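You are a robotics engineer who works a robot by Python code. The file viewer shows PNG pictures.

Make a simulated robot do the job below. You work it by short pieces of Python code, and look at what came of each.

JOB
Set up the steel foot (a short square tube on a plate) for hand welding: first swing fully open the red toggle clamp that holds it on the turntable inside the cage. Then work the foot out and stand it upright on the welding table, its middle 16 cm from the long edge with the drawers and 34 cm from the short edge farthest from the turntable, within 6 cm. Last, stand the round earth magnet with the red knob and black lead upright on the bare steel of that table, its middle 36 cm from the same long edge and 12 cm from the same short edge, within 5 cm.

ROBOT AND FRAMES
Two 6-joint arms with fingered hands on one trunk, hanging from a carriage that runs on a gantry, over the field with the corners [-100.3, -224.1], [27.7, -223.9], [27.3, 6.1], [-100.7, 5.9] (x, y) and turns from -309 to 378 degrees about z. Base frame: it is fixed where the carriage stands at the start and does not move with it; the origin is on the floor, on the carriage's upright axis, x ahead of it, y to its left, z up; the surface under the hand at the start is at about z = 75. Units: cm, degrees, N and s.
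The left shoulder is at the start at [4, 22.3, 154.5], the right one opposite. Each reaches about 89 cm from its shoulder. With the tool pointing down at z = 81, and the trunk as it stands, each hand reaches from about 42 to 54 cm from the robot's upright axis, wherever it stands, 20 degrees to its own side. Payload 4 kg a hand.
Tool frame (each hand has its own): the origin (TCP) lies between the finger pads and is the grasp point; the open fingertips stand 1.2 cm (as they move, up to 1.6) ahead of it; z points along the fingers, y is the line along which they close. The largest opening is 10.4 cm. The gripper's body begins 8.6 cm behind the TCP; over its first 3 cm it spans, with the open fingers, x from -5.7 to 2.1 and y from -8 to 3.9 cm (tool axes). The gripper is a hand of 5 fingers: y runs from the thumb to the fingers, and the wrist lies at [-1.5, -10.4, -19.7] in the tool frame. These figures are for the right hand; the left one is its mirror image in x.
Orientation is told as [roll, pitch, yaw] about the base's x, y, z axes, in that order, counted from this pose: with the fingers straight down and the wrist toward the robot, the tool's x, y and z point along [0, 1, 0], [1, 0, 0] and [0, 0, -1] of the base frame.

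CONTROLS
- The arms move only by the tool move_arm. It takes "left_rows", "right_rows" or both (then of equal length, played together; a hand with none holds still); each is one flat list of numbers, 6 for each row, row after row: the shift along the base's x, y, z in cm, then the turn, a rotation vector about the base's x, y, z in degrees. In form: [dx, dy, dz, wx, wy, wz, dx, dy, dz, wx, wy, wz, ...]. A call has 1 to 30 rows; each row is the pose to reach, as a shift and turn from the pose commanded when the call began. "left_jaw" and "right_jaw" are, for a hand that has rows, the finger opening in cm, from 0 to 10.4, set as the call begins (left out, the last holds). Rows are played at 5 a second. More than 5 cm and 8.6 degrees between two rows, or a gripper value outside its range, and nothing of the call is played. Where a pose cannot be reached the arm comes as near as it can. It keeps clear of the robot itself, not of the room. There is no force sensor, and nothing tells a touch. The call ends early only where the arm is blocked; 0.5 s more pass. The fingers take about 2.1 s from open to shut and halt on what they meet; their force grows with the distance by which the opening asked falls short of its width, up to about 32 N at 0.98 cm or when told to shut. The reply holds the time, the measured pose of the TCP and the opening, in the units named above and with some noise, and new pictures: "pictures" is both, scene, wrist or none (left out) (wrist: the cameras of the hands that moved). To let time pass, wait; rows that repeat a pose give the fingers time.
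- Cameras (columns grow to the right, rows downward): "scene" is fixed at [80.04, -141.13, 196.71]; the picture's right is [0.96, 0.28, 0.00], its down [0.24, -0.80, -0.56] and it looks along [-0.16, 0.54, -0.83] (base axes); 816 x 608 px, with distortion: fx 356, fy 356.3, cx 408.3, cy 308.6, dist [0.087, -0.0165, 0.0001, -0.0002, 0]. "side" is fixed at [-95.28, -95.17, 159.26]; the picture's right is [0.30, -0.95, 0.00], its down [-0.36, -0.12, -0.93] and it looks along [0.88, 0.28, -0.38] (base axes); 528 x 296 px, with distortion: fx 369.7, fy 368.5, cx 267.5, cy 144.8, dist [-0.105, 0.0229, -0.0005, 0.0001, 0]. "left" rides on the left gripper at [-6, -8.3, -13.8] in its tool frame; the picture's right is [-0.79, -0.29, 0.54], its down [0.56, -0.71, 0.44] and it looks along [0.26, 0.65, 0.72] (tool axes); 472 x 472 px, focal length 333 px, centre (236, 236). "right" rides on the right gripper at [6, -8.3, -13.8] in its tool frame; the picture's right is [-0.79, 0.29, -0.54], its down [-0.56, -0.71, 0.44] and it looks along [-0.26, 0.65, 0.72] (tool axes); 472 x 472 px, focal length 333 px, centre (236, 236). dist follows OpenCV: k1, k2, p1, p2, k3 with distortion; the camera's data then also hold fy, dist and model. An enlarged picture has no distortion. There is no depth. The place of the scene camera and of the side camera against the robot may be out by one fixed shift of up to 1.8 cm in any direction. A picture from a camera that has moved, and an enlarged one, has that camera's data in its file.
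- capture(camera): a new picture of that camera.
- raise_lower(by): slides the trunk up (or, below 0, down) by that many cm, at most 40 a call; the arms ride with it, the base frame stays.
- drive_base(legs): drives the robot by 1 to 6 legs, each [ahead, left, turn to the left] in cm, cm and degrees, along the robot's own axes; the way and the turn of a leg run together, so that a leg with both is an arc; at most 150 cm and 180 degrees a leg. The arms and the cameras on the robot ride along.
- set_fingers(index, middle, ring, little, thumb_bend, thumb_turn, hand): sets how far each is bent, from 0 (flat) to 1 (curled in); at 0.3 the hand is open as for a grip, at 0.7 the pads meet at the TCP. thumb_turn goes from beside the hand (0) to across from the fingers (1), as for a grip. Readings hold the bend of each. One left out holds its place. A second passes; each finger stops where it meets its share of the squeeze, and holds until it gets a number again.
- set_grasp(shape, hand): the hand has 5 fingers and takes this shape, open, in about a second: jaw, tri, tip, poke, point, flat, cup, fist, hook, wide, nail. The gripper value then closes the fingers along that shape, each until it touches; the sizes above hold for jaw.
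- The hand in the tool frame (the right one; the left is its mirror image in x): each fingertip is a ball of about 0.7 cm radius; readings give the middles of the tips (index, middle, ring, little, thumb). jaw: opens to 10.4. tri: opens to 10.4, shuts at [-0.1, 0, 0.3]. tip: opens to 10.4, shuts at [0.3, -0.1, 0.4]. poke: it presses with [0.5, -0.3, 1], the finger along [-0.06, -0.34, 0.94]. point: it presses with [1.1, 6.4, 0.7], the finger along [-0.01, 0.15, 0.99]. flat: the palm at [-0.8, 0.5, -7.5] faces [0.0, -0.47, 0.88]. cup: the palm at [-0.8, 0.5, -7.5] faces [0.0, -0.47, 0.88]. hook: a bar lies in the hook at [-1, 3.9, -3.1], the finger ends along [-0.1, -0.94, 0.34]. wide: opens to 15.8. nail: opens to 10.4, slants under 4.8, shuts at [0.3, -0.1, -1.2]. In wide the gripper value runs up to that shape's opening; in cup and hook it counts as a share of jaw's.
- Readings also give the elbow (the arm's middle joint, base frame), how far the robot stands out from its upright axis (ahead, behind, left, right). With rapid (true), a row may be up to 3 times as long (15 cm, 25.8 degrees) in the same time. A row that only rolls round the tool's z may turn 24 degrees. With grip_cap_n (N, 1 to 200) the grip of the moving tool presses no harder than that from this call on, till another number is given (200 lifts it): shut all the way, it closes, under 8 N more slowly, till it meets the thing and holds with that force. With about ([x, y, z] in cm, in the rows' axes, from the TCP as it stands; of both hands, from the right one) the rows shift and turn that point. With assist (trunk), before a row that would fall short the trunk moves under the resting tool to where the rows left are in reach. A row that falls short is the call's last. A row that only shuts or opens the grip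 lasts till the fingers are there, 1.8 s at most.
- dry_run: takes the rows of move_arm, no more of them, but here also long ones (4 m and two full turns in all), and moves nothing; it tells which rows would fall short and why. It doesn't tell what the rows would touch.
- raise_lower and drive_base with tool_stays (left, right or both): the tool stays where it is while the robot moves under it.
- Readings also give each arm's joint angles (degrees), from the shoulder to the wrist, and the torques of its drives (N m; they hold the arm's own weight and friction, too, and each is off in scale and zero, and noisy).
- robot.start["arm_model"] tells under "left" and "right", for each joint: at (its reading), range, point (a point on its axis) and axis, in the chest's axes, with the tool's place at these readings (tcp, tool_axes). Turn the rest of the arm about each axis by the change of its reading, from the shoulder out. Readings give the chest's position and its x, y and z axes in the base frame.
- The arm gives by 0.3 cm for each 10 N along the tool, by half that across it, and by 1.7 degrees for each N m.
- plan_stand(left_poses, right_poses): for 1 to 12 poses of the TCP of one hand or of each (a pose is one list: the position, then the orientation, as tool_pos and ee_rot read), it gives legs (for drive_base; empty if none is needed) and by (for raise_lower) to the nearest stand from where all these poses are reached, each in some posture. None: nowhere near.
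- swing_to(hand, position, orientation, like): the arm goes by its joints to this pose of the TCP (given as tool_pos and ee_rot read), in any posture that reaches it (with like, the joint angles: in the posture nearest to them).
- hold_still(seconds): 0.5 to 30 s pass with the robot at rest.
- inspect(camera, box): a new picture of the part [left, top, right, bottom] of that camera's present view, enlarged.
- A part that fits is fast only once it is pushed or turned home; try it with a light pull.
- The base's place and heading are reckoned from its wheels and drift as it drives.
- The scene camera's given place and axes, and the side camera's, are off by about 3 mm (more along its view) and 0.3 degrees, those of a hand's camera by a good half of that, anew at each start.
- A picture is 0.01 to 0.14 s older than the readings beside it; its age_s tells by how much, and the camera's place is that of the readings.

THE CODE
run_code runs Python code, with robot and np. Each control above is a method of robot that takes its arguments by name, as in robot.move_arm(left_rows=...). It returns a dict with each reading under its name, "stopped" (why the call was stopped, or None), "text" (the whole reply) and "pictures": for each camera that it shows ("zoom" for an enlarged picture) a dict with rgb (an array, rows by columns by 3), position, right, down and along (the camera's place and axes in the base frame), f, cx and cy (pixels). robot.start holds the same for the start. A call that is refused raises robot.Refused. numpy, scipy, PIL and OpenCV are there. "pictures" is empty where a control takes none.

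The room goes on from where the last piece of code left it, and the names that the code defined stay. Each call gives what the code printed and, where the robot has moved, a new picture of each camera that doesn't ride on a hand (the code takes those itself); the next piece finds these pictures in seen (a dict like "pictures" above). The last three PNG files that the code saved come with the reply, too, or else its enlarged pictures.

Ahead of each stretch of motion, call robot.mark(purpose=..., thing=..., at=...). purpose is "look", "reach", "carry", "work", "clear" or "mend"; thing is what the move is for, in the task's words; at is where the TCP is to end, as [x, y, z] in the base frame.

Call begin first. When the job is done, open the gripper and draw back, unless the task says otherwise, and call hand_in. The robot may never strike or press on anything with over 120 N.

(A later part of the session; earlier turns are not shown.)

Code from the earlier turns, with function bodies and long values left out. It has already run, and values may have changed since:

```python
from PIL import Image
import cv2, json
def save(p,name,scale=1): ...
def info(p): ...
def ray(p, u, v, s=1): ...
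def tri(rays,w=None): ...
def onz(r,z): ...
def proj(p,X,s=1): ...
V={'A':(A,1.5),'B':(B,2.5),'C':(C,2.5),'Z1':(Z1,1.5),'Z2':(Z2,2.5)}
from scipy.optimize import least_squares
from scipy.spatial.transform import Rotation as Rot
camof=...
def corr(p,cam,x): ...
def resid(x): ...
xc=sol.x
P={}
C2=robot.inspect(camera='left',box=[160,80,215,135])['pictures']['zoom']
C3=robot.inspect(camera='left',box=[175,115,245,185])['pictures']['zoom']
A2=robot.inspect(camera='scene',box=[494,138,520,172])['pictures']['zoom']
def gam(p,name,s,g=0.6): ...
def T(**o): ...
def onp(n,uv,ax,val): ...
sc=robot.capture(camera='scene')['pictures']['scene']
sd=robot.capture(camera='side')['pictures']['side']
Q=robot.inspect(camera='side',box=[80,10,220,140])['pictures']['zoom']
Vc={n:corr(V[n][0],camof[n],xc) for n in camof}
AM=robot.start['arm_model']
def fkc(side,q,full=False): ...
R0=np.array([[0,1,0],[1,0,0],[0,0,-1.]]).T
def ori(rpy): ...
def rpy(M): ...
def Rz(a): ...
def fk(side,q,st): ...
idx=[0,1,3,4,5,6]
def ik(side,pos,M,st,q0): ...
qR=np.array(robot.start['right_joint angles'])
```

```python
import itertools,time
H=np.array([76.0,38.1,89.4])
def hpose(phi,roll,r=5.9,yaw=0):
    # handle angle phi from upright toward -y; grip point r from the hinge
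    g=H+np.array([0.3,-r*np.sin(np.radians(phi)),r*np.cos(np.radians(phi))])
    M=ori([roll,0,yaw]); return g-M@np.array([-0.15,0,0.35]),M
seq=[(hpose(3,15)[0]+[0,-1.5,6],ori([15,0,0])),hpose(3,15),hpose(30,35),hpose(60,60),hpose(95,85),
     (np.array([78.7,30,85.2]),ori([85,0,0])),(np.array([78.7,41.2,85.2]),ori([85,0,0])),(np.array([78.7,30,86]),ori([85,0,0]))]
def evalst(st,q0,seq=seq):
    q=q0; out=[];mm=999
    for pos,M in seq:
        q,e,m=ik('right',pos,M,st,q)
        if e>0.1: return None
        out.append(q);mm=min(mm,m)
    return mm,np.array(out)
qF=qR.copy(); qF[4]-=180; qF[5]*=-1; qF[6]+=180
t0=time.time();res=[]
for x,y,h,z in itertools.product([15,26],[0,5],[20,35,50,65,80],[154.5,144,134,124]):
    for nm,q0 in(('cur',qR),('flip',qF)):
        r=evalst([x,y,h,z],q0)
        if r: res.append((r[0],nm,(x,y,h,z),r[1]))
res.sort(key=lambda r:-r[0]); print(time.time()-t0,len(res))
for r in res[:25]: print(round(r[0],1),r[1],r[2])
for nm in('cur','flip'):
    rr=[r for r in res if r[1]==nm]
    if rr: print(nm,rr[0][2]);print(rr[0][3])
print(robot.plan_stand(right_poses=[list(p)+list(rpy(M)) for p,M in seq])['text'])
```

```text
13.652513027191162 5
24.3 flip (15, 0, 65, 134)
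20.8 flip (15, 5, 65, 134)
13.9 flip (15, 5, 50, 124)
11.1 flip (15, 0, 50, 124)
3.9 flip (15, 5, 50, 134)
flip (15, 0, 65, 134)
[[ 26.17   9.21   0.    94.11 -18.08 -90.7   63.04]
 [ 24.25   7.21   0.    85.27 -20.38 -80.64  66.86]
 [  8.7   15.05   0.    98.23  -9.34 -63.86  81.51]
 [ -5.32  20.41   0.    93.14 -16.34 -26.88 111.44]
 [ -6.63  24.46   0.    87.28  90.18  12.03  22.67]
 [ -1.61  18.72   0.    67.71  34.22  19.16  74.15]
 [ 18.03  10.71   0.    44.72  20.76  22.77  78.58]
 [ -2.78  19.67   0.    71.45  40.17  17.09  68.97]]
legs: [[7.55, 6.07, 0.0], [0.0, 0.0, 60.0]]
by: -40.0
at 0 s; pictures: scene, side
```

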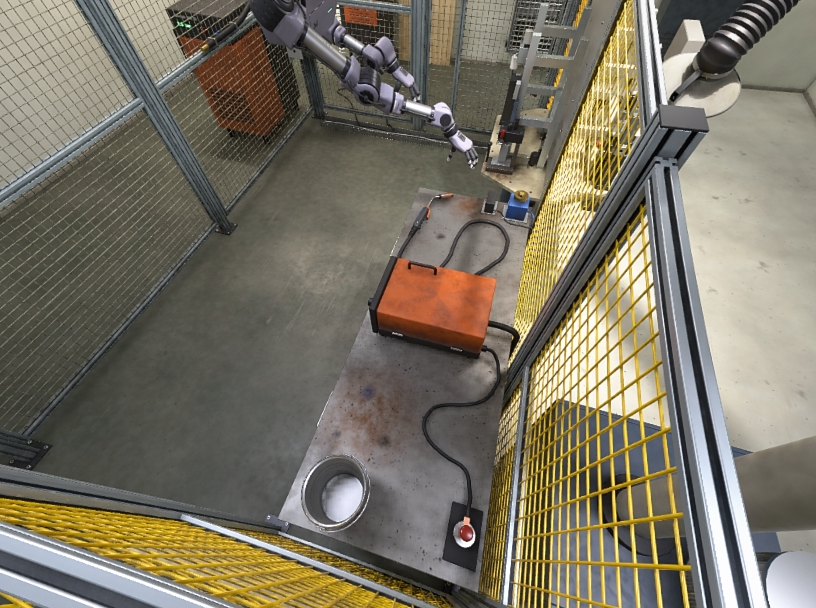

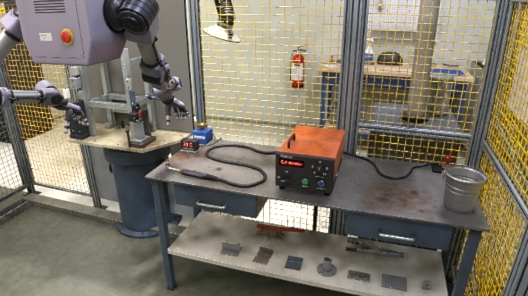

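```python
def fkj(side,q,st):
    m=AM[side]; R=np.eye(3); t=np.zeros(3); ps=[];axs=[]
    for i in idx:
        p=np.array(m['point'][i]); ax=np.array(m['axis'][i]); ax=ax/np.linalg.norm(ax)
        ps.append(R@p+t);axs.append(R@ax)
        th=np.radians(q[i]-m['at'][i]); K=np.array([[0,-ax[2],ax[1]],[ax[2],0,-ax[0]],[-ax[1],ax[0],0]])
        Ri=np.eye(3)+np.sin(th)*K+(1-np.cos(th))*K@K
        t=t+R@(p-Ri@p); R=R@Ri
    pos=R@np.array(m['tcp'])+t; M=R@np.array(m['tool_axes']).T
    ps=np.array(ps);axs=np.array(axs)
    J=np.vstack([np.cross(axs,pos-ps).T,axs.T*30])
    return pos,M,J
def ik2(side,pos,M,st,q0,it=40):
    c,s=np.cos(np.radians(st[2])),np.sin(np.radians(st[2])); Z=np.array([[c,-s,0],[s,c,0],[0,0,1]])
    pc=Z.T@(pos-np.array([st[0],st[1],st[3]])); Mc=Z.T@M
    rg=np.array(AM[side]['range']); q=np.clip(np.array(q0,float),rg[:,0],rg[:,1])
    for k in range(it):
        p,Mm,J=fkj(side,q,st)
        e=np.r_[pc-p,cv2.Rodrigues(Mc@Mm.T)[0].ravel()*30]
        n=np.linalg.norm(e)
        if n<0.01: break
        d=np.degrees(J.T@np.linalg.solve(J@J.T+0.3*np.eye(6),e))
        d*=min(1,20/np.abs(d).max()); q[idx]+=d; q=np.clip(q,rg[:,0],rg[:,1])
    return q,n,np.min(np.minimum(q-rg[:,0],rg[:,1]-q)[idx]),np.linalg.svd(J)[1][-1]
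def mkseq(r0,r1,rf):
    s=[(hpose(3,r0)[0]-6*ori([r0,0,0])[:,2],ori([r0,0,0]))]
    for t in np.linspace(0,1,8): s.append(hpose(3+92*t,r0+(r1-r0)*t))
    s+=[(np.array([77,28,88.]),ori([rf,0,0])),(np.array([78.7,30,85.2]),ori([rf,0,0])),(np.array([78.7,41.2,85.2]),ori([rf,0,0])),(np.array([78.7,30,86]),ori([rf,0,0]))]
    return s
def evalst(st,q0,seq,side='right'):
    q=q0; out=[];mm=999;ss=999
    for pos,M in seq:
        q,e,m,sv=ik2(side,pos,M,st,q)
        if e>0.1: return None
        out.append(q);mm=min(mm,m);ss=min(ss,sv)
    return mm,ss,np.array(out)
t0=time.time();res=[]
seq=mkseq(25,85,85)
for x,y,h,z in itertools.product([0,5,10,15,20,26],[-10,-3,5],[20,30,40,50,60,75,90],[154.5,146,138,130,122,114,106]):
    for nm,q0 in(('cur',qR),('flip',np.array([20,10,0,80,-20,-70,60.]))):
        r=evalst([x,y,h,z],q0,seq)
        if r: res.append((r[0],r[1],np.abs(np.diff(r[2],axis=0))[:10].max(),nm,(x,y,h,z),r[2]))
print(time.time()-t0,len(res))
res.sort(key=lambda r:-min(r[0],20)/20-min(r[1],6)/3)
for r in res[:25]: print(np.round(r[:3],1),r[3],r[4])
for nm in('cur','flip'):
    rr=[r for r in res if r[3]==nm]
    if rr: print(nm,rr[0][4]);print(rr[0][5])
```

```text
35.054351568222046 76
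[21.1  5.5 12.6] flip (5, -3, 50, 106)
[19.9  5.5 12.6] flip (0, 5, 50, 106)
[16.4  6.8 13.2] flip (10, -3, 50, 106)
[14.9  6.7 11.6] flip (5, 5, 40, 106)
[14.7  5.7 13.8] flip (5, -3, 60, 106)
[12.3  6.7 13.4] flip (5, 5, 50, 106)
[10.6  7.7 13.7] flip (15, -3, 50, 106)
[19.1  4.7 12.7] flip (0, 5, 40, 106)
[22.5  4.5 13.5] flip (0, -3, 60, 106)
[ 9.8  8.3 12.3] flip (10, 5, 40, 106)
[ 9.   6.3 14.5] flip (15, 5, 50, 114)
[18.3  4.6 14. ] flip (10, -10, 60, 106)
[ 8.4  6.7 14.3] flip (10, -3, 60, 106)
[13.1  5.3 13.9] flip (10, 5, 50, 114)
[13.   5.2 14.3] flip (15, -10, 60, 106)
[ 7.   7.2 14.9] flip (20, 5, 50, 114)
[18.7  4.2 14.5] flip (5, 5, 50, 114)
[ 9.3  5.6 14.6] flip (20, -10, 60, 106)
[ 6.1  8.4 14.1] flip (10, 5, 50, 106)
[ 9.6  5.4 11.7] flip (10, 5, 40, 114)
[25.3  3.8 13.9] flip (5, -10, 60, 106)
[ 5.7  5.9 12.9] flip (10, -3, 40, 106)
[25.   3.7 15.5] flip (0, -3, 50, 106)
[ 3.8  8.2 13.8] flip (20, -3, 50, 106)
[ 3.5  7.6 14.9] flip (15, -3, 60, 106)
flip (5, -3, 50, 106)
[[ 71.74  -0.12   0.    61.96 -14.24 -91.93  52.65]
 [ 67.92  -1.86   0.    58.11 -15.87 -84.74  55.42]
 [ 61.13   0.78   0.    70.34  -9.5  -84.07  57.84]
 [ 54.57   3.8    0.    79.92  -2.94 -81.1   61.7 ]
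 [ 47.98   6.99   0.    87.15   3.3  -75.61  66.51]
 [ 41.5    9.98   0.    91.97   8.6  -67.54  71.66]
 [ 35.51  12.24   0.    94.28  12.61 -57.21  76.51]
 [ 30.5   13.37   0.    94.14  15.45 -45.34  80.5 ]
 [ 26.96  13.25   0.    91.73  17.96 -32.72  83.01]
 [ 22.04  19.18   0.    95.11  21.93 -30.87  85.22]
 [ 25.33  16.94   0.    86.4   25.6  -26.17  78.5 ]
 [ 40.57   5.01   0.    64.41  19.27 -19.71  72.15]
 [ 25.69  17.11   0.    87.18  25.02 -27.23  79.33]]
at 0 s; pictures: none, as the robot has not moved
```

```python
t0=time.time()
for r0,r1,rf in((35,80,80),(45,75,80)):
    seq=mkseq(r0,r1,rf);res=[]
    for x,y,h,z in itertools.product([5,12,19,26],[-14,-5,5],[40,55,70,85],[154.5,146,138,130,122,114]):
        for nm,q0 in(('cur',np.array([20,10,0,80,150,60,-110.])),('flip',np.array([20,10,0,80,-20,-70,60.]))):
            r=evalst([x,y,h,z],q0,seq)
            if r: res.append((r[0],r[1],np.abs(np.diff(r[2],axis=0))[:10].max(),nm,(x,y,h,z),r[2]))
    res.sort(key=lambda r:-min(r[0],20)/20-min(r[1],6)/3)
    print(r0,r1,rf,time.time()-t0,len(res))
    for nm in('cur','flip'):
        rr=[r for r in res if r[3]==nm]
        for r in rr[:8]: print(np.round(r[:3],1),r[3],r[4])
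        if rr: print(rr[0][5])
```

```text
35 80 80 10.348306655883789 24
[16.9  5.1  9.5] flip (5, 5, 40, 114)
[21.   4.5 16.7] flip (5, 5, 55, 114)
[20.8  4.5 11.1] flip (12, -5, 55, 114)
[8.9 7.2 9.7] flip (12, 5, 40, 114)
[12.7  4.8 16.7] flip (12, 5, 55, 114)
[11.2  4.9 11.4] flip (19, -5, 55, 114)
[ 6.6  5.6 17.5] flip (19, 5, 55, 114)
[28.   3.6 10.4] flip (5, -5, 55, 114)
[[ 53.63  -3.07   0.    81.17  -5.15 -85.72  51.73]
 [ 51.68  -6.1    0.    73.73  -8.4  -76.47  53.36]
 [ 47.1   -3.5    0.    80.44  -2.55 -74.34  55.25]
 [ 42.46  -0.69   0.    85.7    3.34 -70.69  57.7 ]
 [ 37.84   2.1    0.    89.41   9.04 -65.39  60.33]
 [ 33.42   4.6    0.    91.51  14.41 -58.56  62.68]
 [ 29.49   6.54   0.    92.    19.58 -50.56  64.2 ]
 [ 26.32   7.78   0.    90.97  25.04 -41.9   64.28]
 [ 24.12   8.35   0.    88.65  31.86 -33.21  62.06]
 [ 20.47  14.1    0.    90.91  37.9  -31.73  61.71]
 [ 24.45  12.29   0.    81.41  43.46 -27.97  53.15]
 [ 37.9    0.76   0.    61.66  37.34 -21.76  47.38]
 [ 24.6   12.33   0.    82.41  42.12 -28.84  54.72]]
45 75 80 20.947842359542847 26
[ 1.2  3.8 21.6] cur (26, 5, 85, 146)
[[-42.01  60.42   0.   122.22 162.77  63.31 -21.93]
 [-30.32  45.8    0.   111.15 161.73  54.95 -37.04]
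 [-33.71  44.93   0.   111.47 154.57  51.89 -29.15]
 [-36.2   42.71   0.   110.67 146.2   48.57 -21.41]
 [-37.59  39.32   0.   108.67 136.63  44.98 -13.45]
 [-37.79  35.08   0.   105.46 125.68  41.37  -4.64]
 [-36.77  30.32   0.   100.97 112.94  38.2    5.78]
 [-34.54  25.35   0.    94.96  98.13  36.18  18.42]
 [-31.07  20.61   0.    87.06  81.74  36.24  33.21]
 [-30.74  17.56   0.    76.61  62.43  42.52  54.83]
 [-21.78  16.34   0.    61.85  53.67  44.09  64.02]
 [ -6.86  14.45   0.    53.5   53.94  38.63  58.74]
 [-23.62  17.08   0.    65.79  56.54  42.97  61.31]]
[19.1  5.1 10.8] flip (5, 5, 40, 114)
[22.5  4.8 21.6] flip (12, 5, 55, 114)
[14.6  5.6 22.3] flip (19, 5, 55, 114)
[10.9  7.2 10. ] flip (12, 5, 40, 114)
[31.1  4.5 16.7] flip (5, 5, 55, 114)
[22.7  4.5 10. ] flip (12, -5, 55, 114)
[12.5  4.9 10.6] flip (19, -5, 55, 114)
[ 5.3  7.1 18. ] flip (26, 5, 55, 114)
[[ 47.35   0.44   0.    88.54   3.09 -80.33  56.7 ]
 [ 46.88  -3.94   0.    79.65  -1.36 -70.97  57.02]
 [ 43.44  -1.69   0.    84.12   2.97 -69.11  58.42]
 [ 39.87   0.65   0.    87.69   7.26 -66.19  60.07]
 [ 36.29   2.9    0.    90.23  11.41 -62.17  61.73]
 [ 32.85   4.88   0.    91.67  15.34 -57.14  63.15]
 [ 29.75   6.43   0.    91.99  19.1  -51.32  64.04]
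 [ 27.16   7.43   0.    91.23  22.89 -45.01  64.1 ]
 [ 25.24   7.88   0.    89.5   27.09 -38.53  63.02]
 [ 20.47  14.09   0.    90.91  37.88 -31.73  61.72]
 [ 24.45  12.29   0.    81.41  43.46 -27.97  53.15]
 [ 37.9    0.76   0.    61.66  37.34 -21.76  47.38]
 [ 24.6   12.33   0.    82.41  42.12 -28.84  54.72]]
at 0 s; pictures: none, as the robot has not moved
```

```python
p0=np.array([61.97,5.83,98.12]);M0=ori([0,0,0]);q=qR.copy()
print('drive, tool stays')
for t in np.linspace(0,1,7):
    st=[6*t,4*t,45*t,154.5]; q,e,m,sv=ik2('right',p0,M0,st,q); print(q,round(e,2),round(m,1),round(sv,1))
print('then lower, tool stays');q1=q.copy()
for z in np.linspace(154.5,114.5,7):
    q,e,m,sv=ik2('right',p0,M0,[6,4,45,z],q); print(q,round(e,2),round(m,1),round(sv,1))
q2=q.copy()
Mp=ori([35,0,0]); pp=hpose(3,35)[0]-11*Mp[:,2]+[-1.5,0,0]; print(pp)
q=np.array([53.6,-3,0,81,-5,-85,52.])
for z in np.linspace(114.5,154.5,7):
    q,e,m,sv=ik2('right',pp,Mp,[6,4,45,z],q); print(z,q,round(e,2),round(m,1),round(sv,1))
    if z==114.5: qa=q.copy()
qb=q.copy()
print('joint-space swing high');
for t in np.linspace(0,1,11): p,M,ps=fk('right',q1+(qb-q1)*t,[6,4,45,154.5]); print(p,M[:,2])
print('joint-space swing low');
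for t in np.linspace(0,1,11): p,M,ps=fk('right',q2+(qa-q2)*t,[6,4,45,114.5]); print(p,M[:,2])
for x,y,h in((6,4,45),(8,4,45),(8,3,48),(10,2,50),(7,5,42)):
    r=evalst([x,y,h,114.5],qa,mkseq(30,82,84)); print(x,y,h,None if r is None else np.round(r[:2],1))
```

```text
drive, tool stays
[  38.6   -19.83    0.     32.6   147.38   38.99 -152.98] 0.0 3.2 3.5
[  26.8   -14.11    0.     54.98  154.61   47.4  -158.74] 0.0 8.9 8.6
[  19.51   -7.44    0.     68.34  159.72   53.09 -157.62] 0.0 4.3 11.7
[  13.04    0.19    0.     78.65  164.     57.82 -153.18] 0.27 0.0 13.4
[   6.4     8.74    0.     87.24  164.     61.89 -146.05] 3.28 0.0 13.7
[  -0.97   18.18    0.     94.68  164.     65.24 -136.28] 6.3 0.0 13.6
[  -9.49   28.31    0.    101.13  164.     67.65 -123.78] 9.14 0.0 13.1
then lower, tool stays
[  -9.49   28.31    0.    101.13  164.     67.65 -123.78] 9.14 0.0 13.1
[  -9.47   35.57    0.    113.28  164.     79.76 -121.33] 13.51 0.0 10.9
[  -7.06   44.92    0.    124.32  164.     92.01 -116.33] 19.37 0.0 8.3
[  -1.86   57.72    0.    135.84  164.    104.14 -106.46] 28.49 0.0 5.9
[  7.25  78.84   0.   144.   164.   115.   -87.81] 45.8 0.0 3.9
[  38.49   83.6     0.    144.    164.    115.   -112.09] 62.3 0.0 3.6
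[  52.97   61.99    0.    144.    164.    115.   -142.45] 51.24 0.0 4.7
[ 74.8   31.4  104.68]
114.5 [ 51.48   3.67   0.    95.09  -2.19 -97.68  53.93] 0.0 17.3 13.8
121.16666666666667 [ 43.16   3.72   0.    95.88  -2.14 -90.18  54.75] 0.0 24.8 14.0
127.83333333333333 [ 36.     3.62   0.    94.21  -2.33 -81.4   55.54] 0.0 26.6 14.3
134.5 [ 30.31   3.41   0.    90.09  -2.75 -71.62  56.34] 0.0 26.4 14.4
141.16666666666666 [ 26.36   3.12   0.    83.41  -3.38 -61.02  57.22] 0.01 26.1 13.7
147.83333333333334 [ 24.43   2.79   0.    73.8   -4.34 -49.53  58.36] 0.01 25.8 12.0
154.5 [ 25.08   2.47   0.    60.15  -6.02 -36.59  60.23] 0.0 25.5 9.1
joint-space swing high
[66.02  2.45 99.83] [ 0.18 -0.15 -0.97]
[ 72.61   4.78 102.75] [ 0.46 -0.   -0.89]
[ 77.12   7.93 106.44] [ 0.66  0.16 -0.74]
[ 79.49  11.98 109.85] [ 0.74  0.35 -0.58]
[ 80.04  16.65 112.11] [ 0.71  0.53 -0.46]
[ 79.33  21.39 112.82] [ 0.59  0.69 -0.43]
[ 77.95  25.61 112.04] [ 0.42  0.78 -0.47]
[ 76.47  28.86 110.18] [ 0.25  0.8  -0.55]
[ 75.29  30.89 107.88] [ 0.1   0.75 -0.65]
[ 74.69  31.68 105.83] [ 0.02  0.67 -0.74]
[ 74.8   31.4  104.68] [-0.    0.57 -0.82]
joint-space swing low
[ 68.73  -2.78 130.5 ] [ 0.92 -0.16 -0.36]
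[ 69.67  -2.08 139.65] [ 1.   -0.04  0.06]
[ 67.77  -1.48 146.63] [0.88 0.01 0.47]
[ 64.77   1.31 150.61] [0.66 0.12 0.74]
[ 62.82   7.19 151.42] [0.44 0.34 0.83]
[ 63.38  15.3  148.99] [0.34 0.63 0.7 ]
[ 66.52  23.63 143.3 ] [0.33 0.86 0.39]
[ 70.93  30.16 134.73] [ 0.34  0.94 -0.02]
[ 74.71  33.63 124.36] [ 0.28  0.87 -0.41]
[ 76.27  33.84 113.78] [ 0.14  0.72 -0.68]
[ 74.8   31.4  104.68] [-0.    0.57 -0.82]
6 4 45 [20.2  4.4]
8 4 45 [18.2  4.9]
8 3 48 [21.   4.7]
10 2 50 [18.6  4.9]
7 5 42 [16.3  4.7]
at 0 s; pictures: none, as the robot has not moved
```

```python
Mp=ori([30,0,0]); pp=hpose(3,30)[0]-11*Mp[:,2]; print(pp)
ST1=[8,3,48]
prel=Rz(-48)@(pp-[8,3,0]); Mrel=Rz(-48)@Mp
qb,e,m,sv=ik2('right',prel,Mrel,[0,0,0,154.5],np.array([25,2.5,0,60,-6,-36.6,60]));print(prel,rpy(Mrel),qb,e,m,sv)
for t in np.linspace(0,1,7): p,M,ps=fk('right',qR+(qb-qR)*t,[0,0,0,154.5]); print(p,M[:,2])
def show(r,side='right'):
    print('stopped',r['stopped'],'t',r['time'],'pos',r[side+'_tool_pos'],'rot',r[side+'_ee_rot'],'open',r[side+'_opening'])
    print(' q',r[side+'_joint angles'],'tq',r[side+'_joint torques'],'elbow',r[side+'_elbow'],'base',r['robot x, y, heading'],'chest',r['chest position'])
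assert e<0.1
robot.mark(purpose='reach',thing='red toggle clamp',at=[float(v) for v in hpose(3,30)[0]])
r=robot.swing_to(hand='right',position=[float(v) for v in prel],orientation=[float(v) for v in rpy(Mrel)],like=[float(v) for v in qb]); show(r)
```

```text
[ 76.3   32.25 105.2 ]
[ 67.44 -31.19 105.2 ] [ 30.   0. -48.] [ 25.57   2.78   0.    61.1  -11.63 -42.09  63.54] 0.0021862294701777353 25.776493063269328 9.777990703258334
[61.99  5.82 98.1 ] [-0.  0. -1.]
[ 69.42  -1.87 100.39] [ 0.38  0.04 -0.92]
[ 73.41  -6.59 104.15] [ 0.63  0.19 -0.76]
[ 73.89  -9.62 106.15] [ 0.64  0.4  -0.66]
[ 72.2  -13.77 105.61] [ 0.49  0.52 -0.7 ]
[ 69.84 -20.95 104.35] [ 0.36  0.5  -0.79]
[ 67.44 -31.19 105.2 ] [ 0.37  0.33 -0.87]
stopped None t 4.5 pos [67.42, -31.16, 105.08] rot [30.0, 0.0, -48.1] open 10.37
 q [25.5, 2.8, 0.0, 61.1, -11.7, -42.0, 63.7] tq [22.59, 1.58, 0.83, 10.79, -1.13, 0.7, -0.07] elbow [21.59, -23.89, 124.97] base [0.03, 0.05, -0.2] chest [0.03, -0.0, 154.48]
at 5 s; pictures: scene, side
```

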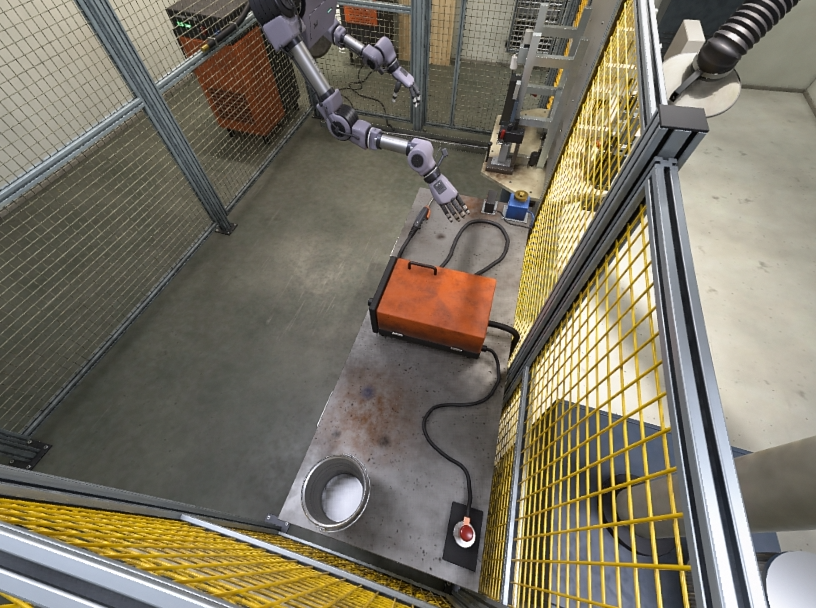

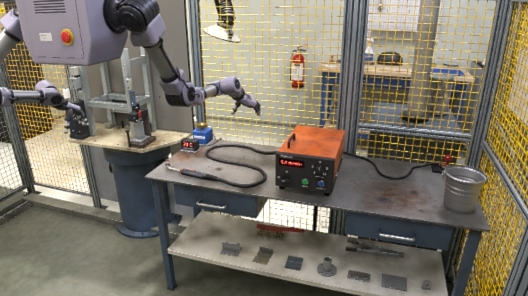

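```python
def leg(dx,dy,dth,h0):
    # world shift -> arc leg
    d=Rz(-h0)[:2,:2]@np.array([dx,dy]); th=np.radians(dth)
    if abs(th)<1e-6: return [float(d[0]),float(d[1]),0.]
    Vm=np.array([[np.sin(th),-(1-np.cos(th))],[1-np.cos(th),np.sin(th)]])/th
    a=np.linalg.solve(Vm,d); return [float(a[0]),float(a[1]),float(dth)]
lg=leg(8,3,48,0);print(lg)
r=robot.drive_base(legs=[lg]); show(r)
W0=robot.capture(camera='right')['pictures']['right']; save(W0,'r.png',2); print(info(W0))
```

```text
[8.783178531931922, -0.5285791123931113, 48.0]
stopped None t 7.2 pos [76.36, 32.1, 105.15] rot [30.0, -0.1, -0.1] open 10.37
 q [25.5, 2.8, 0.0, 61.1, -11.7, -42.0, 63.6] tq [22.21, 2.54, 0.92, 11.6, -1.01, 0.71, -0.13] elbow [40.09, 3.21, 124.95] base [8.22, 3.2, 48.2] chest [7.95, 3.03, 154.58]
{'position': array([ 68.05,  30.26, 120.09]), 'right': array([ 0.29, -0.95,  0.08]), 'down': array([-0.71, -0.26, -0.66]), 'along': array([ 0.65,  0.14, -0.75]), 'f': 332.6, 'cx': 236.0, 'cy': 236.0, 'age_s': 0.043}
at 7 s; pictures: scene, side, r.png
```

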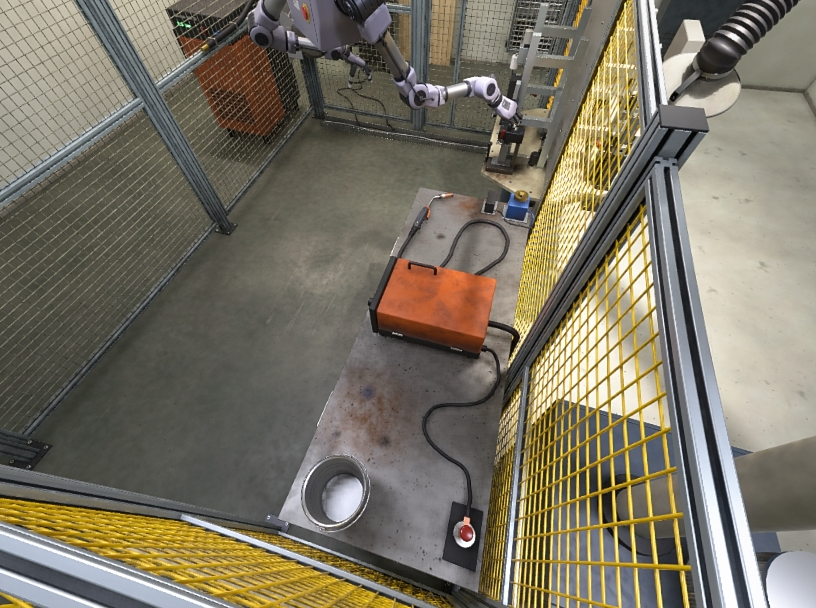

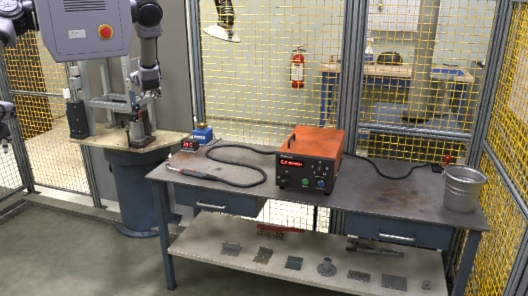

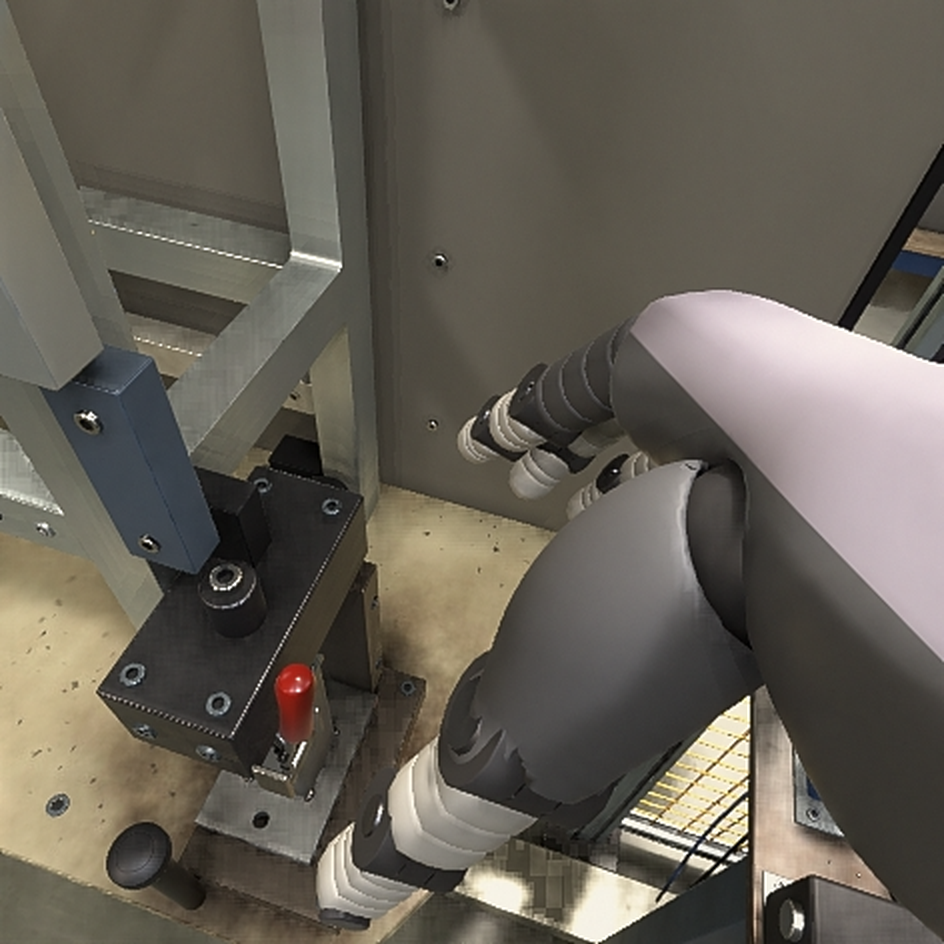

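```python
r=robot.raise_lower(by=-40,tool_stays='right'); show(r); print(r['left_tool_pos'])
W1=robot.inspect(camera='right',box=[20,230,260,470])['pictures']['zoom']
def overlay(p,name,s,Pts,g=1.0):
    im=(255*(p['rgb']/255.)**g).astype(np.uint8)
    im=np.array(Image.fromarray(im).resize((int(im.shape[1]*s),int(im.shape[0]*s)),Image.LANCZOS))
    for k,X in Pts.items():
        u,v=proj(p,X,s)[0]
        if abs(u)<5000 and abs(v)<5000:
            cv2.drawMarker(im,(int(round(u)),int(round(v))),(0,255,0),cv2.MARKER_CROSS,12,1); cv2.putText(im,k,(int(u)+6,int(v)-6),0,0.45,(0,255,255),1)
    Image.fromarray(im).save(name)
keys=['htop','hbot','blk_tfr','blk_tfl','blk_trr','s_fr','s_fl','s_rr','cyl','br_bo','br_to','br_ti','bs_rr','fp_fr','fp_rr','post_t','tack_fr','hole_f']
overlay(W1,'r.png',2.5,{k:P[k] for k in keys},0.8)
```

```text
stopped None t 13.7 pos [76.26, 32.1, 105.21] rot [30.0, -0.2, -0.1] open 10.37
 q [53.9, 3.9, 0.0, 92.8, -6.7, -101.1, 52.0] tq [27.24, 0.98, 1.02, 7.72, -0.74, 0.77, -0.04] elbow [48.78, 11.4, 96.92] base [8.23, 3.21, 48.2] chest [8.01, 3.06, 114.63]
[-1.06, 47.2, 63.61]
at 14 s; pictures: scene, side, r.png
```

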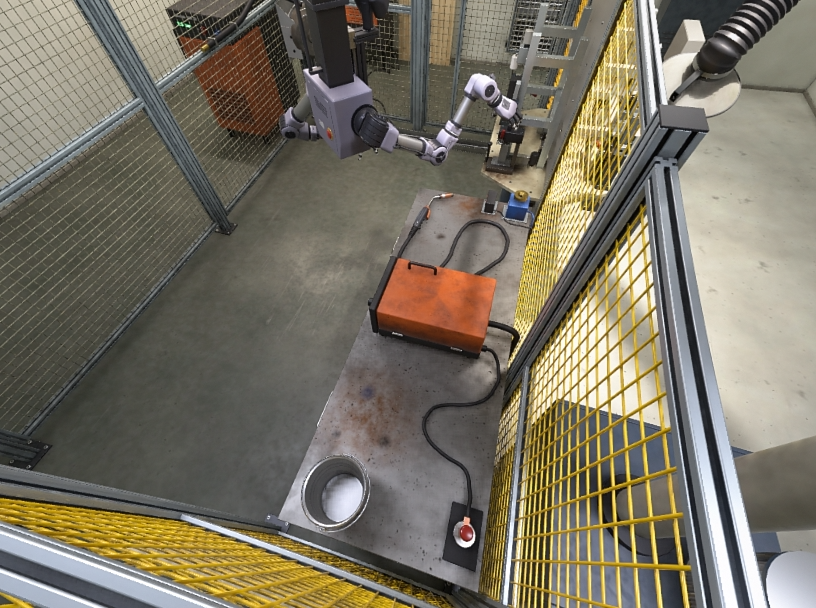

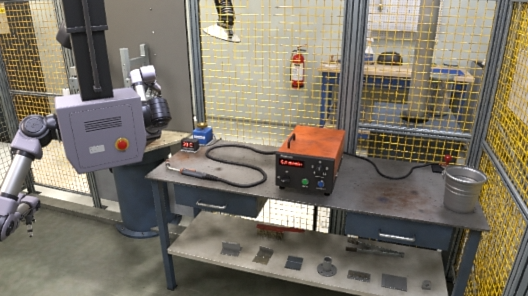

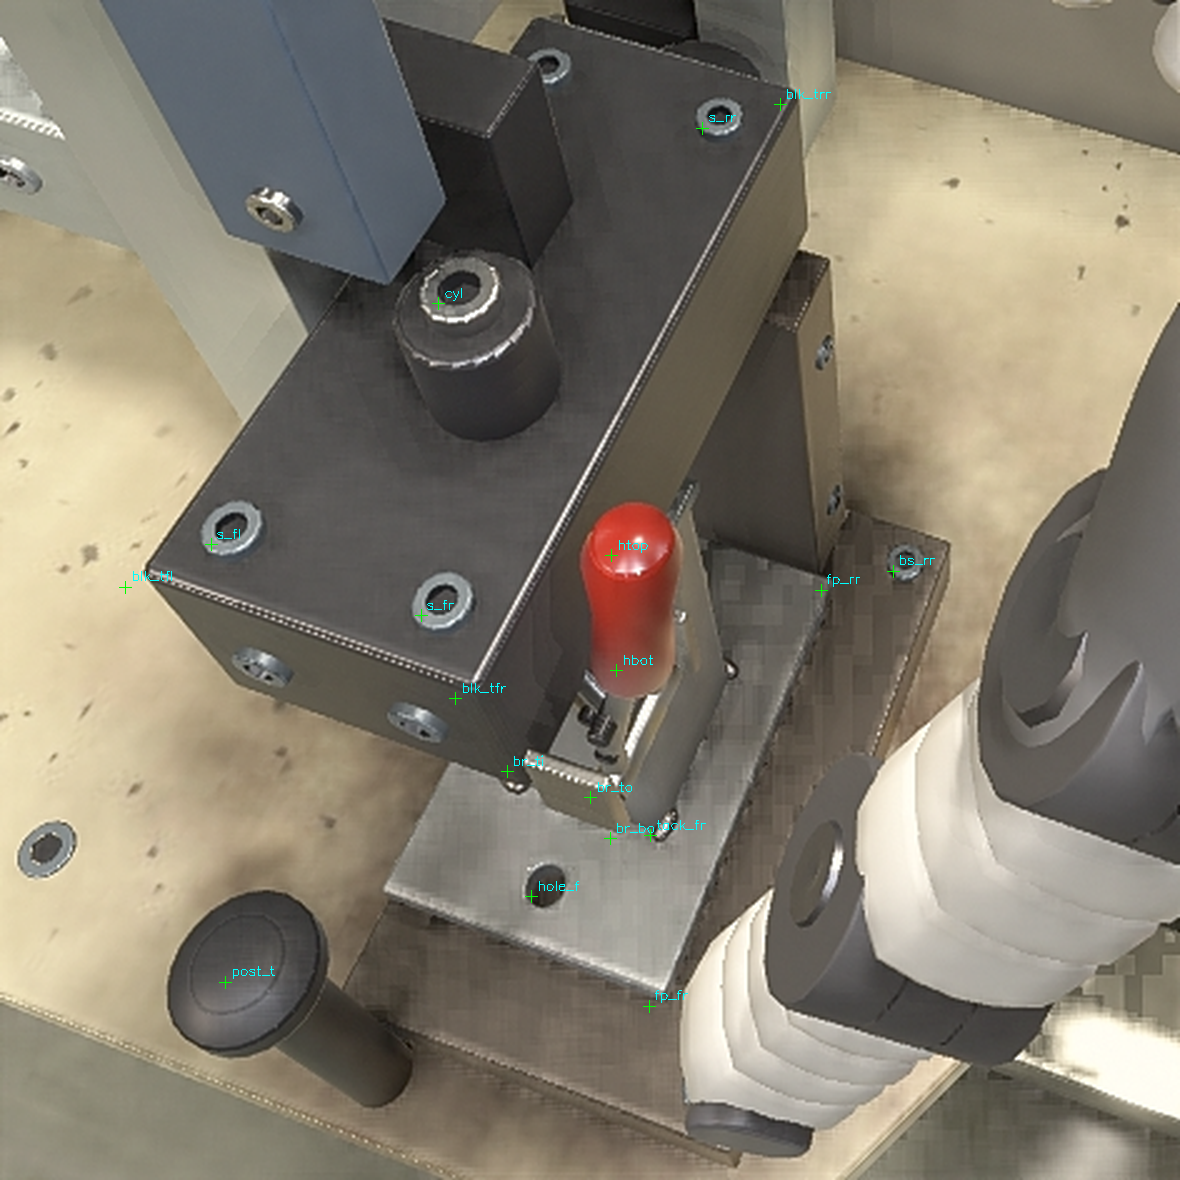

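```python
obs={'s_fr':(442,599),'s_fl':(232,527),'s_rr':(719,116),'cyl':(459,287),'blk_tfr':(474,684),'blk_tfl':(146,571),'blk_trr':(797,92),'bs_rr':(906,561),'hole_f':(545,885),'fp_fr':(665,990),'fp_fl':(385,887),'br_to':(614,781),'br_ti':(527,757),'tack_fr':(666,825)}
def fitshift(p,obs,s,usecal=True):
    pc=corr(p,'right',xc) if usecal else p
    def f(d): return np.concatenate([proj(pc,P[k]+d,s)[0]-uv for k,uv in obs.items()])
    so=least_squares(f,np.zeros(3)); return so.x,np.sqrt(np.mean(so.fun**2))
print(fitshift(W1,obs,2.5,True),fitshift(W1,obs,2.5,False))
d1=fitshift(W1,obs,2.5,False)[0]
o,d=ray(W1,631,541,2.5); print('handle top',onz((o,d),96.4+d1[2])-d1)
st=[8.01,3.06,48,114.6]
q=np.array(r['right_joint angles'])
for pos,M in mkseq(30,82,84):
    q,e,m,sv=ik2('right',pos,M,st,q); p,_,ps=fk('right',q,st); print(pos,q,round(m),round(sv,1),'elb',ps[3],'j5',ps[4],'j6',ps[5])
```

```text
(array([ 0.19, -0.18,  0.11]), np.float64(1.791509426291383)) (array([ 0.28, -0.23,  0.16]), np.float64(1.9449975803558293))
handle top [76.37 37.71 96.4 ]
[ 76.3   34.75 100.87] [ 50.36   1.2    0.    89.03  -9.21 -94.    53.15] 21 14.7 elb [46.81 11.76 94.99] j5 [ 52.7   18.2  100.52] j6 [ 65.86  23.59 117.2 ]
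[76.3  37.75 95.67] [ 47.35  -1.68   0.    82.8  -12.11 -84.95  55.05] 21 14.7 elb [44.81 12.12 93.52] j5 [51.07 19.26 97.58] j6 [ 65.86  26.59 112.01]
[76.3  36.37 95.44] [ 42.06   1.54   0.    90.19  -5.57 -82.03  58.62] 25 14.7 elb [44.87  9.3  91.09] j5 [51.19 16.18 95.49] j6 [ 65.86  23.19 110.19]
[76.3  35.07 94.9 ] [ 36.47   5.1    0.    95.97   0.81 -77.07  63.08] 28 14.1 elb [44.79  6.02 88.84] j5 [51.17 12.83 93.28] j6 [ 65.86  20.1  107.83]
[76.3  33.93 94.09] [ 30.71   8.65   0.    99.93   6.48 -69.84  67.92] 32 13.6 elb [44.47  2.5  86.9 ] j5 [50.95  9.4  91.05] j6 [ 65.86  17.42 104.97]
[76.3  33.01 93.04] [ 25.14  11.71   0.   101.9   11.04 -60.55  72.56] 35 13.2 elb [43.86 -0.88 85.38] j5 [50.49  6.2  88.94] j6 [ 65.86  15.23 101.7 ]
[76.3  32.34 91.82] [ 20.24  13.78   0.   101.85  14.51 -49.79  76.39] 37 12.4 elb [42.98 -3.66 84.29] j5 [49.82  3.59 87.  ] j6 [65.86 13.59 98.1 ]
[76.3  31.96 90.47] [ 16.46  14.61   0.    99.94  17.52 -38.35  78.82] 38 10.7 elb [41.96 -5.52 83.52] j5 [49.02  1.82 85.25] j6 [65.86 12.56 94.29]
[76.3  31.9  89.08] [ 14.09  14.33   0.    96.53  21.44 -26.96  78.93] 37 8.2 elb [40.98 -6.36 83.  ] j5 [48.22  0.97 83.7 ] j6 [65.86 12.16 90.36]
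[77. 28. 88.] [  9.09  20.3    0.    97.73  26.58 -21.22  80.91] 43 6.7 elb [ 41.54 -10.86  83.2 ] j5 [48.87 -3.59 83.27] j6 [66.56  8.23 88.58]
[78.7 30.  85.2] [ 13.38  17.98   0.    89.38  34.13 -18.28  70.53] 41 5.4 elb [42.19 -8.17 83.45] j5 [49.78 -1.19 82.84] j6 [68.26 10.23 85.78]
[78.7 41.2 85.2] [ 28.04   5.45   0.    72.06  28.73 -16.32  62.83] 28 4.7 elb [42.25  2.88 85.79] j5 [49.52 10.12 84.57] j6 [68.26 21.43 85.78]
[78.7 30.  86. ] [ 13.5   18.17   0.    90.35  32.67 -19.2   72.27] 41 5.7 elb [42.31 -8.2  83.51] j5 [49.88 -1.18 83.08] j6 [68.26 10.23 86.58]
at 14 s; pictures: none, as the robot has not moved
```

```python
print('ring',T(S1=(107,495),S2=(628,548)),'rivet1',T(S1=(97,506),S2=(668,530)),'rivet2',T(S1=(23,631),S2=(832,567)),'trig',T(S1=(116,602),S2=(765,545)),'neck',T(S1=(235,392),S2=(493,490)))
for z in (114.6,119,122,125):
  for x,y,h in((8,3,48),):
    print('trunk',z,x,y,h); st=[x,y,h,z]; q=np.array(r['right_joint angles'])
    s=mkseq(30,72,88)
    for i,(pos,M) in enumerate(s):
        q,e,m,sv=ik2('right',pos,M,st,q); p,_,ps=fk('right',q,st)
        if i in(1,6,8,9,10,11): print(pos,q,round(m),round(sv,1),'elb',ps[3],'j5',ps[4],'j6',ps[5])
E=robot.inspect(camera='scene',box=[350,65,530,185])['pictures']['zoom']
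im=np.array(Image.fromarray(E['rgb']).resize((1224,909),Image.LANCZOS)); Ec=corr(E,'scene',xc)
p,M,ps=fk('right',np.array(r['right_joint angles']),[8.01,3.06,48,114.6])
for X in ps[3:]:
    u,v=proj(Ec,X,1.5)[0]; rad=5*E['f']*1.5/((X-Ec['position'])@Ec['along'])
    cv2.circle(im,(int(u),int(v)),int(rad),(0,255,0),1)
Image.fromarray(im).save('z1.png')
```

```text
ring (array([49.06, -3.52, 77.03]), array([0.05, 0.05])) rivet1 (array([49.13, -5.93, 78.35]), array([0.01, 0.01])) rivet2 (array([ 47.95, -15.76,  78.29]), array([0.03, 0.03])) trig (array([ 51.43, -10.32,  76.77]), array([0.35, 0.35])) neck (array([53.41,  6.95, 76.69]), array([0.1, 0.1]))
trunk 114.6 8 3 48
[76.3  37.75 95.67] [ 47.42  -1.72   0.    82.65 -12.15 -84.87  55.07] 21 14.7 elb [44.79 12.09 93.55] j5 [51.06 19.24 97.6 ] j6 [ 65.86  26.59 112.01]
[76.3  32.37 91.85] [ 23.34  12.5    0.   101.87  11.71 -58.47  72.89] 35 13.1 elb [43.55 -1.97 84.95] j5 [50.26  5.18 88.2 ] j6 [ 65.86  14.55 100.42]
[76.3  31.94 89.14] [ 16.53  14.12   0.    99.    16.79 -39.55  77.24] 37 10.9 elb [41.78 -5.34 83.46] j5 [48.87  2.   85.04] j6 [65.86 12.72 93.82]
[77. 28. 88.] [  8.83  19.86   0.    96.34  30.   -16.61  79.42] 43 5.5 elb [ 41.26 -10.85  83.08] j5 [48.65 -3.63 82.86] j6 [66.56  8.24 87.2 ]
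[78.7 30.  85.2] [ 13.23  18.01   0.    88.25  40.9  -14.26  66.26] 41 4.2 elb [42.14 -8.31 83.43] j5 [49.76 -1.39 82.59] j6 [68.26 10.24 84.4 ]
[78.7 41.2 85.2] [ 27.94   5.91   0.    71.19  38.09 -12.82  56.45] 29 3.7 elb [42.4   2.59 85.78] j5 [49.71  9.76 84.39] j6 [68.26 21.44 84.4 ]
trunk 119 8 3 48
[76.3  37.75 95.67] [ 43.17  -1.69   0.    81.44 -12.28 -79.52  56.11] 21 14.6 elb [43.71 10.87 95.98] j5 [50.21 18.27 99.11] j6 [ 65.86  26.59 112.01]
[76.3  32.37 91.85] [ 20.22  11.69   0.    97.97  11.43 -51.56  71.8 ] 35 12.6 elb [42.12 -2.84 88.42] j5 [49.14  4.46 90.46] j6 [ 65.86  14.55 100.42]
[76.3  31.94 89.14] [ 14.69  13.01   0.    93.86  18.08 -32.84  74.22] 36 9.4 elb [40.65 -5.63 87.33] j5 [47.95  1.68 87.67] j6 [65.86 12.72 93.82]
[77. 28. 88.] [  8.3   18.95   0.    91.34  41.28 -12.05  66.83] 42 3.9 elb [ 40.7  -10.7   87.23] j5 [48.22 -3.71 86.05] j6 [66.56  8.24 87.2 ]
[78.7 30.  85.2] [ 13.29  18.32   0.    82.89  59.76 -10.87  47.27] 41 2.8 elb [42.28 -8.41 87.9 ] j5 [50.03 -1.8  86.16] j6 [68.26 10.24 84.4 ]
[78.7 41.2 85.2] [28.44  7.6   0.   65.32 62.62 -9.86 33.03] 31 2.3 elb [43.28  2.06 90.45] j5 [50.67  8.9  88.13] j6 [68.26 21.44 84.4 ]
trunk 122 8 3 48
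[76.3  37.75 95.67] [ 40.62  -1.66   0.    79.98 -12.43 -75.58  56.91] 21 14.4 elb [43.03 10.07 97.86] j5 [ 49.65  17.62 100.29] j6 [ 65.86  26.59 112.01]
[76.3  32.37 91.85] [ 18.59  11.09   0.    94.74  11.41 -46.77  70.86] 34 12.0 elb [41.29 -3.24 90.95] j5 [48.47  4.09 92.13] j6 [ 65.86  14.55 100.42]
[76.3  31.94 89.14] [ 13.96  12.29   0.    89.86  19.72 -28.33  71.47] 35 8.2 elb [40.08 -5.63 90.1 ] j5 [47.46  1.58 89.59] j6 [65.86 12.72 93.82]
[77. 28. 88.] [ 8.38 19.1   0.   87.85 54.75 -9.76 53.29] 42 2.9 elb [ 40.79 -10.73  90.27] j5 [48.39 -3.96 88.52] j6 [66.56  8.24 87.2 ]
[78.7 30.  85.2] [ 14.    19.87   0.    78.17  83.01 -10.02  25.15] 43 1.8 elb [43.14 -8.77 91.33] j5 [51.04 -2.54 88.97] j6 [68.26 10.24 84.4 ]
[78.7 41.2 85.2] [ 30.01  10.67   0.    58.46  96.28 -10.55   1.48] 34 1.3 elb [45.05  1.31 94.23] j5 [52.63  7.58 91.06] j6 [68.26 21.44 84.41]
trunk 125 8 3 48
[76.3  37.75 95.67] [ 38.37  -1.61   0.    77.98 -12.65 -71.42  57.8 ] 21 14.0 elb [42.4   9.34 99.91] j5 [ 49.12  17.   101.59] j6 [ 65.86  26.59 112.01]
[76.3  32.37 91.85] [ 17.37  10.48   0.    91.04  11.59 -41.93  69.74] 33 11.2 elb [40.59 -3.48 93.61] j5 [47.88  3.84 93.9 ] j6 [ 65.86  14.55 100.42]
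[76.3  31.94 89.14] [ 13.65  11.64   0.    85.48  22.32 -23.93  67.85] 35 7.0 elb [39.7  -5.49 92.96] j5 [47.1   1.59 91.62] j6 [65.86 12.72 93.82]
[77. 28. 88.] [ 8.92 20.51  0.   83.76 77.23 -8.55 31.93] 44 1.8 elb [ 41.55 -11.07  93.63] j5 [49.29 -4.63 91.33] j6 [66.56  8.24 87.21]
[78.7 30.  85.2] [ 16.18  22.57   0.    68.68 120.07 -13.16 -10.2 ] 44 1.6 elb [44.94 -9.04 95.32] j5 [53.08 -3.68 91.9 ] j6 [68.26 10.24 84.4 ]
[78.7 41.2 85.2] [ 35.24  13.53   0.    40.16 137.85 -19.52 -39.81] 26 1.9 elb [47.8   1.86 99.42] j5 [55.24  6.79 94.22] j6 [68.26 21.44 84.4 ]
at 14 s; pictures: z1.png
```

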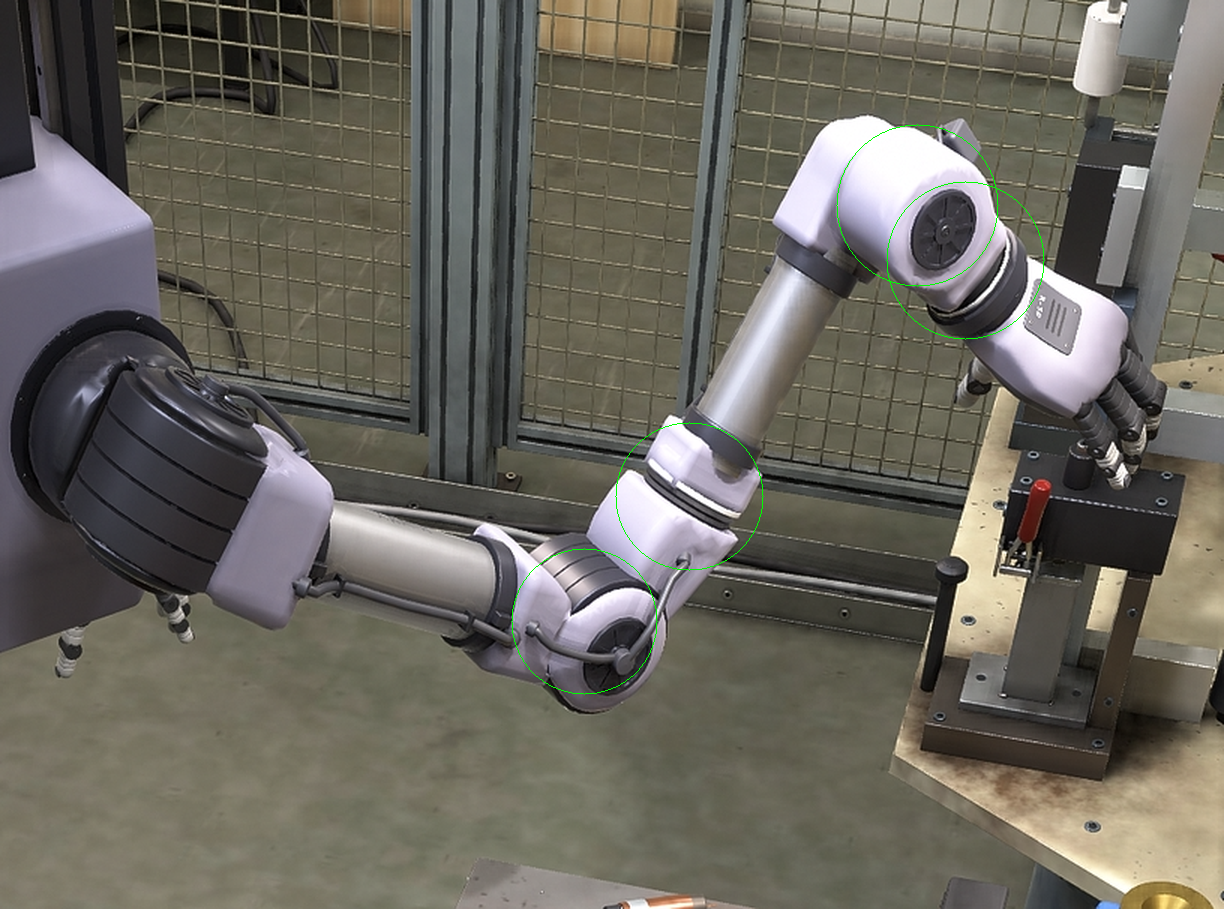

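```python
def segd(p,a,b):
    t=np.clip((p-a)@(b-a)/((b-a)@(b-a)),0,1); return np.linalg.norm(p-a-t*(b-a))
def boxd(p,lo,hi): return np.linalg.norm(np.maximum(np.maximum(np.array(lo)-p,p-np.array(hi)),0))
caps=[(np.array([49.1,-3.5,76.8]),np.array([47.7,-19,76.8]),1.9),(np.array([49.1,-3.5,76.8]),np.array([50.5,4.5,76.7]),0.8),(np.array([50.5,4.5,76.7]),np.array([59.5,11,76.3]),1.3),(np.array([47.7,-19,76.5]),np.array([48,-45,76]),1.3)]
boxes={'table':([41.4,-142.3,55],[99.2,13.1,75.2]),'disp':([75.4,2.6,75],[82,13.5,81.3]),'ream':([85.5,0,75],[97,11,86.8]),'tt':([69.6,20,60],[101,90,75.1]),'welder':([44.5,-79,75],[89,-52,94]),'whandle':([54,-58,90],[67,-54,97.5]),
 'endfence':([-120,-150,0],[102,-145,200]),'backfence':([100,-150,0],[104,190,200]),'drawers':([39,-125,60],[42,0,70])}
def armspheres(ps):
    S=[]
    for t in np.linspace(0.3,1,4): S.append((ps[1]+(ps[3]-ps[1])*t,5.0))
    S+=[((ps[3]+ps[4])/2,4.8),(ps[4],4.5),((ps[4]+ps[5])/2,4),(ps[5],4.8),(ps[6],3.8)]
    return S
def clear(S):
    best=(999,'')
    for p,rr in S:
        for a,b,r_ in caps: best=min(best,(segd(p,a,b)-rr-r_,'torch'))
        for k,(lo,hi) in boxes.items(): best=min(best,(boxd(p,lo,hi)-rr,k))
        if p[2]<90.5+rr: best=min(best,(np.hypot(max(np.hypot(p[0]-58.1,p[1]+132.6)-10.5,0),max(p[2]-90.5,0))-rr,'bucket'))
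    return best
seq=mkseq(30,72,88)[1:]; res=[]
for x,y,h,z in itertools.product([-4,0,4,8,12],[3,5.5],[30,36,42,48,54],[112,114.6,117,119,121,123]):
    st=[x,y,h,z]; e=evalst(st,np.array([47,0,0,82,-12,-85,55.]),seq)
    if e:
        c=min(clear(armspheres(fk('right',q,st)[2])) for q in e[2])
        res.append((round(e[0],1),round(e[1],1),round(c[0],1),c[1],st))
res.sort(key=lambda r:-(min(r[0],12)/12+min(r[1],4)/4+min(r[2],4)/3))
for x in res[:25]: print(x)
print([x for x in res if x[4][:3]==[8,3,48]])
```

```text
(np.float64(12.6), np.float64(3.3), np.float64(1.2), 'disp', [4, 5.5, 36, 112])
(np.float64(15.6), np.float64(3.3), np.float64(1.2), 'disp', [8, 5.5, 42, 117])
(np.float64(10.9), np.float64(4.1), np.float64(0.9), 'torch', [12, 5.5, 42, 117])
(np.float64(27.5), np.float64(3.2), np.float64(1.2), 'disp', [4, 5.5, 48, 114.6])
(np.float64(23.6), np.float64(3.2), np.float64(1.2), 'disp', [8, 5.5, 48, 117])
(np.float64(18.9), np.float64(3.2), np.float64(1.2), 'disp', [12, 5.5, 48, 119])
(np.float64(11.0), np.float64(3.4), np.float64(1.2), 'disp', [12, 5.5, 42, 119])
(np.float64(30.7), np.float64(3.0), np.float64(1.2), 'disp', [0, 5.5, 48, 112])
(np.float64(19.6), np.float64(3.0), np.float64(1.2), 'disp', [4, 5.5, 42, 114.6])
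(np.float64(21.3), np.float64(2.9), np.float64(1.2), 'disp', [8, 3, 48, 117])
(np.float64(16.7), np.float64(2.9), np.float64(1.2), 'disp', [12, 3, 48, 119])
(np.float64(13.8), np.float64(2.8), np.float64(1.2), 'disp', [8, 3, 42, 117])
(np.float64(15.6), np.float64(4.0), np.float64(0.3), 'torch', [8, 5.5, 42, 114.6])
(np.float64(18.8), np.float64(3.9), np.float64(0.3), 'torch', [12, 5.5, 48, 117])
(np.float64(25.2), np.float64(2.8), np.float64(1.1), 'torch', [4, 3, 48, 114.6])
(np.float64(13.7), np.float64(3.6), np.float64(0.5), 'torch', [8, 3, 42, 114.6])
(np.float64(8.6), np.float64(3.8), np.float64(1.2), 'disp', [8, 5.5, 36, 114.6])
(np.float64(22.9), np.float64(2.6), np.float64(1.2), 'disp', [0, 5.5, 42, 112])
(np.float64(15.7), np.float64(2.6), np.float64(1.2), 'disp', [8, 5.5, 42, 119])
(np.float64(23.6), np.float64(2.6), np.float64(1.2), 'disp', [8, 5.5, 48, 119])
(np.float64(30.3), np.float64(2.5), np.float64(1.2), 'disp', [0, 5.5, 54, 112])
(np.float64(17.7), np.float64(2.5), np.float64(1.2), 'disp', [4, 3, 42, 114.6])
(np.float64(27.5), np.float64(2.5), np.float64(1.2), 'disp', [4, 5.5, 48, 117])
(np.float64(9.1), np.float64(3.6), np.float64(1.1), 'torch', [12, 3, 42, 117])
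(np.float64(18.9), np.float64(2.5), np.float64(1.2), 'disp', [12, 5.5, 48, 121])
[(np.float64(21.3), np.float64(2.9), np.float64(1.2), 'disp', [8, 3, 48, 117]), (np.float64(21.3), np.float64(2.3), np.float64(1.2), 'disp', [8, 3, 48, 119]), (np.float64(21.3), np.float64(3.7), np.float64(-0.3), 'torch', [8, 3, 48, 114.6]), (np.float64(21.3), np.float64(1.6), np.float64(1.2), 'disp', [8, 3, 48, 121]), (np.float64(21.4), np.float64(1.2), np.float64(1.2), 'disp', [8, 3, 48, 123]), (np.float64(21.3), np.float64(4.6), np.float64(-2.0), 'torch', [8, 3, 48, 112])]
at 14 s; pictures: none, as the robot has not moved
```

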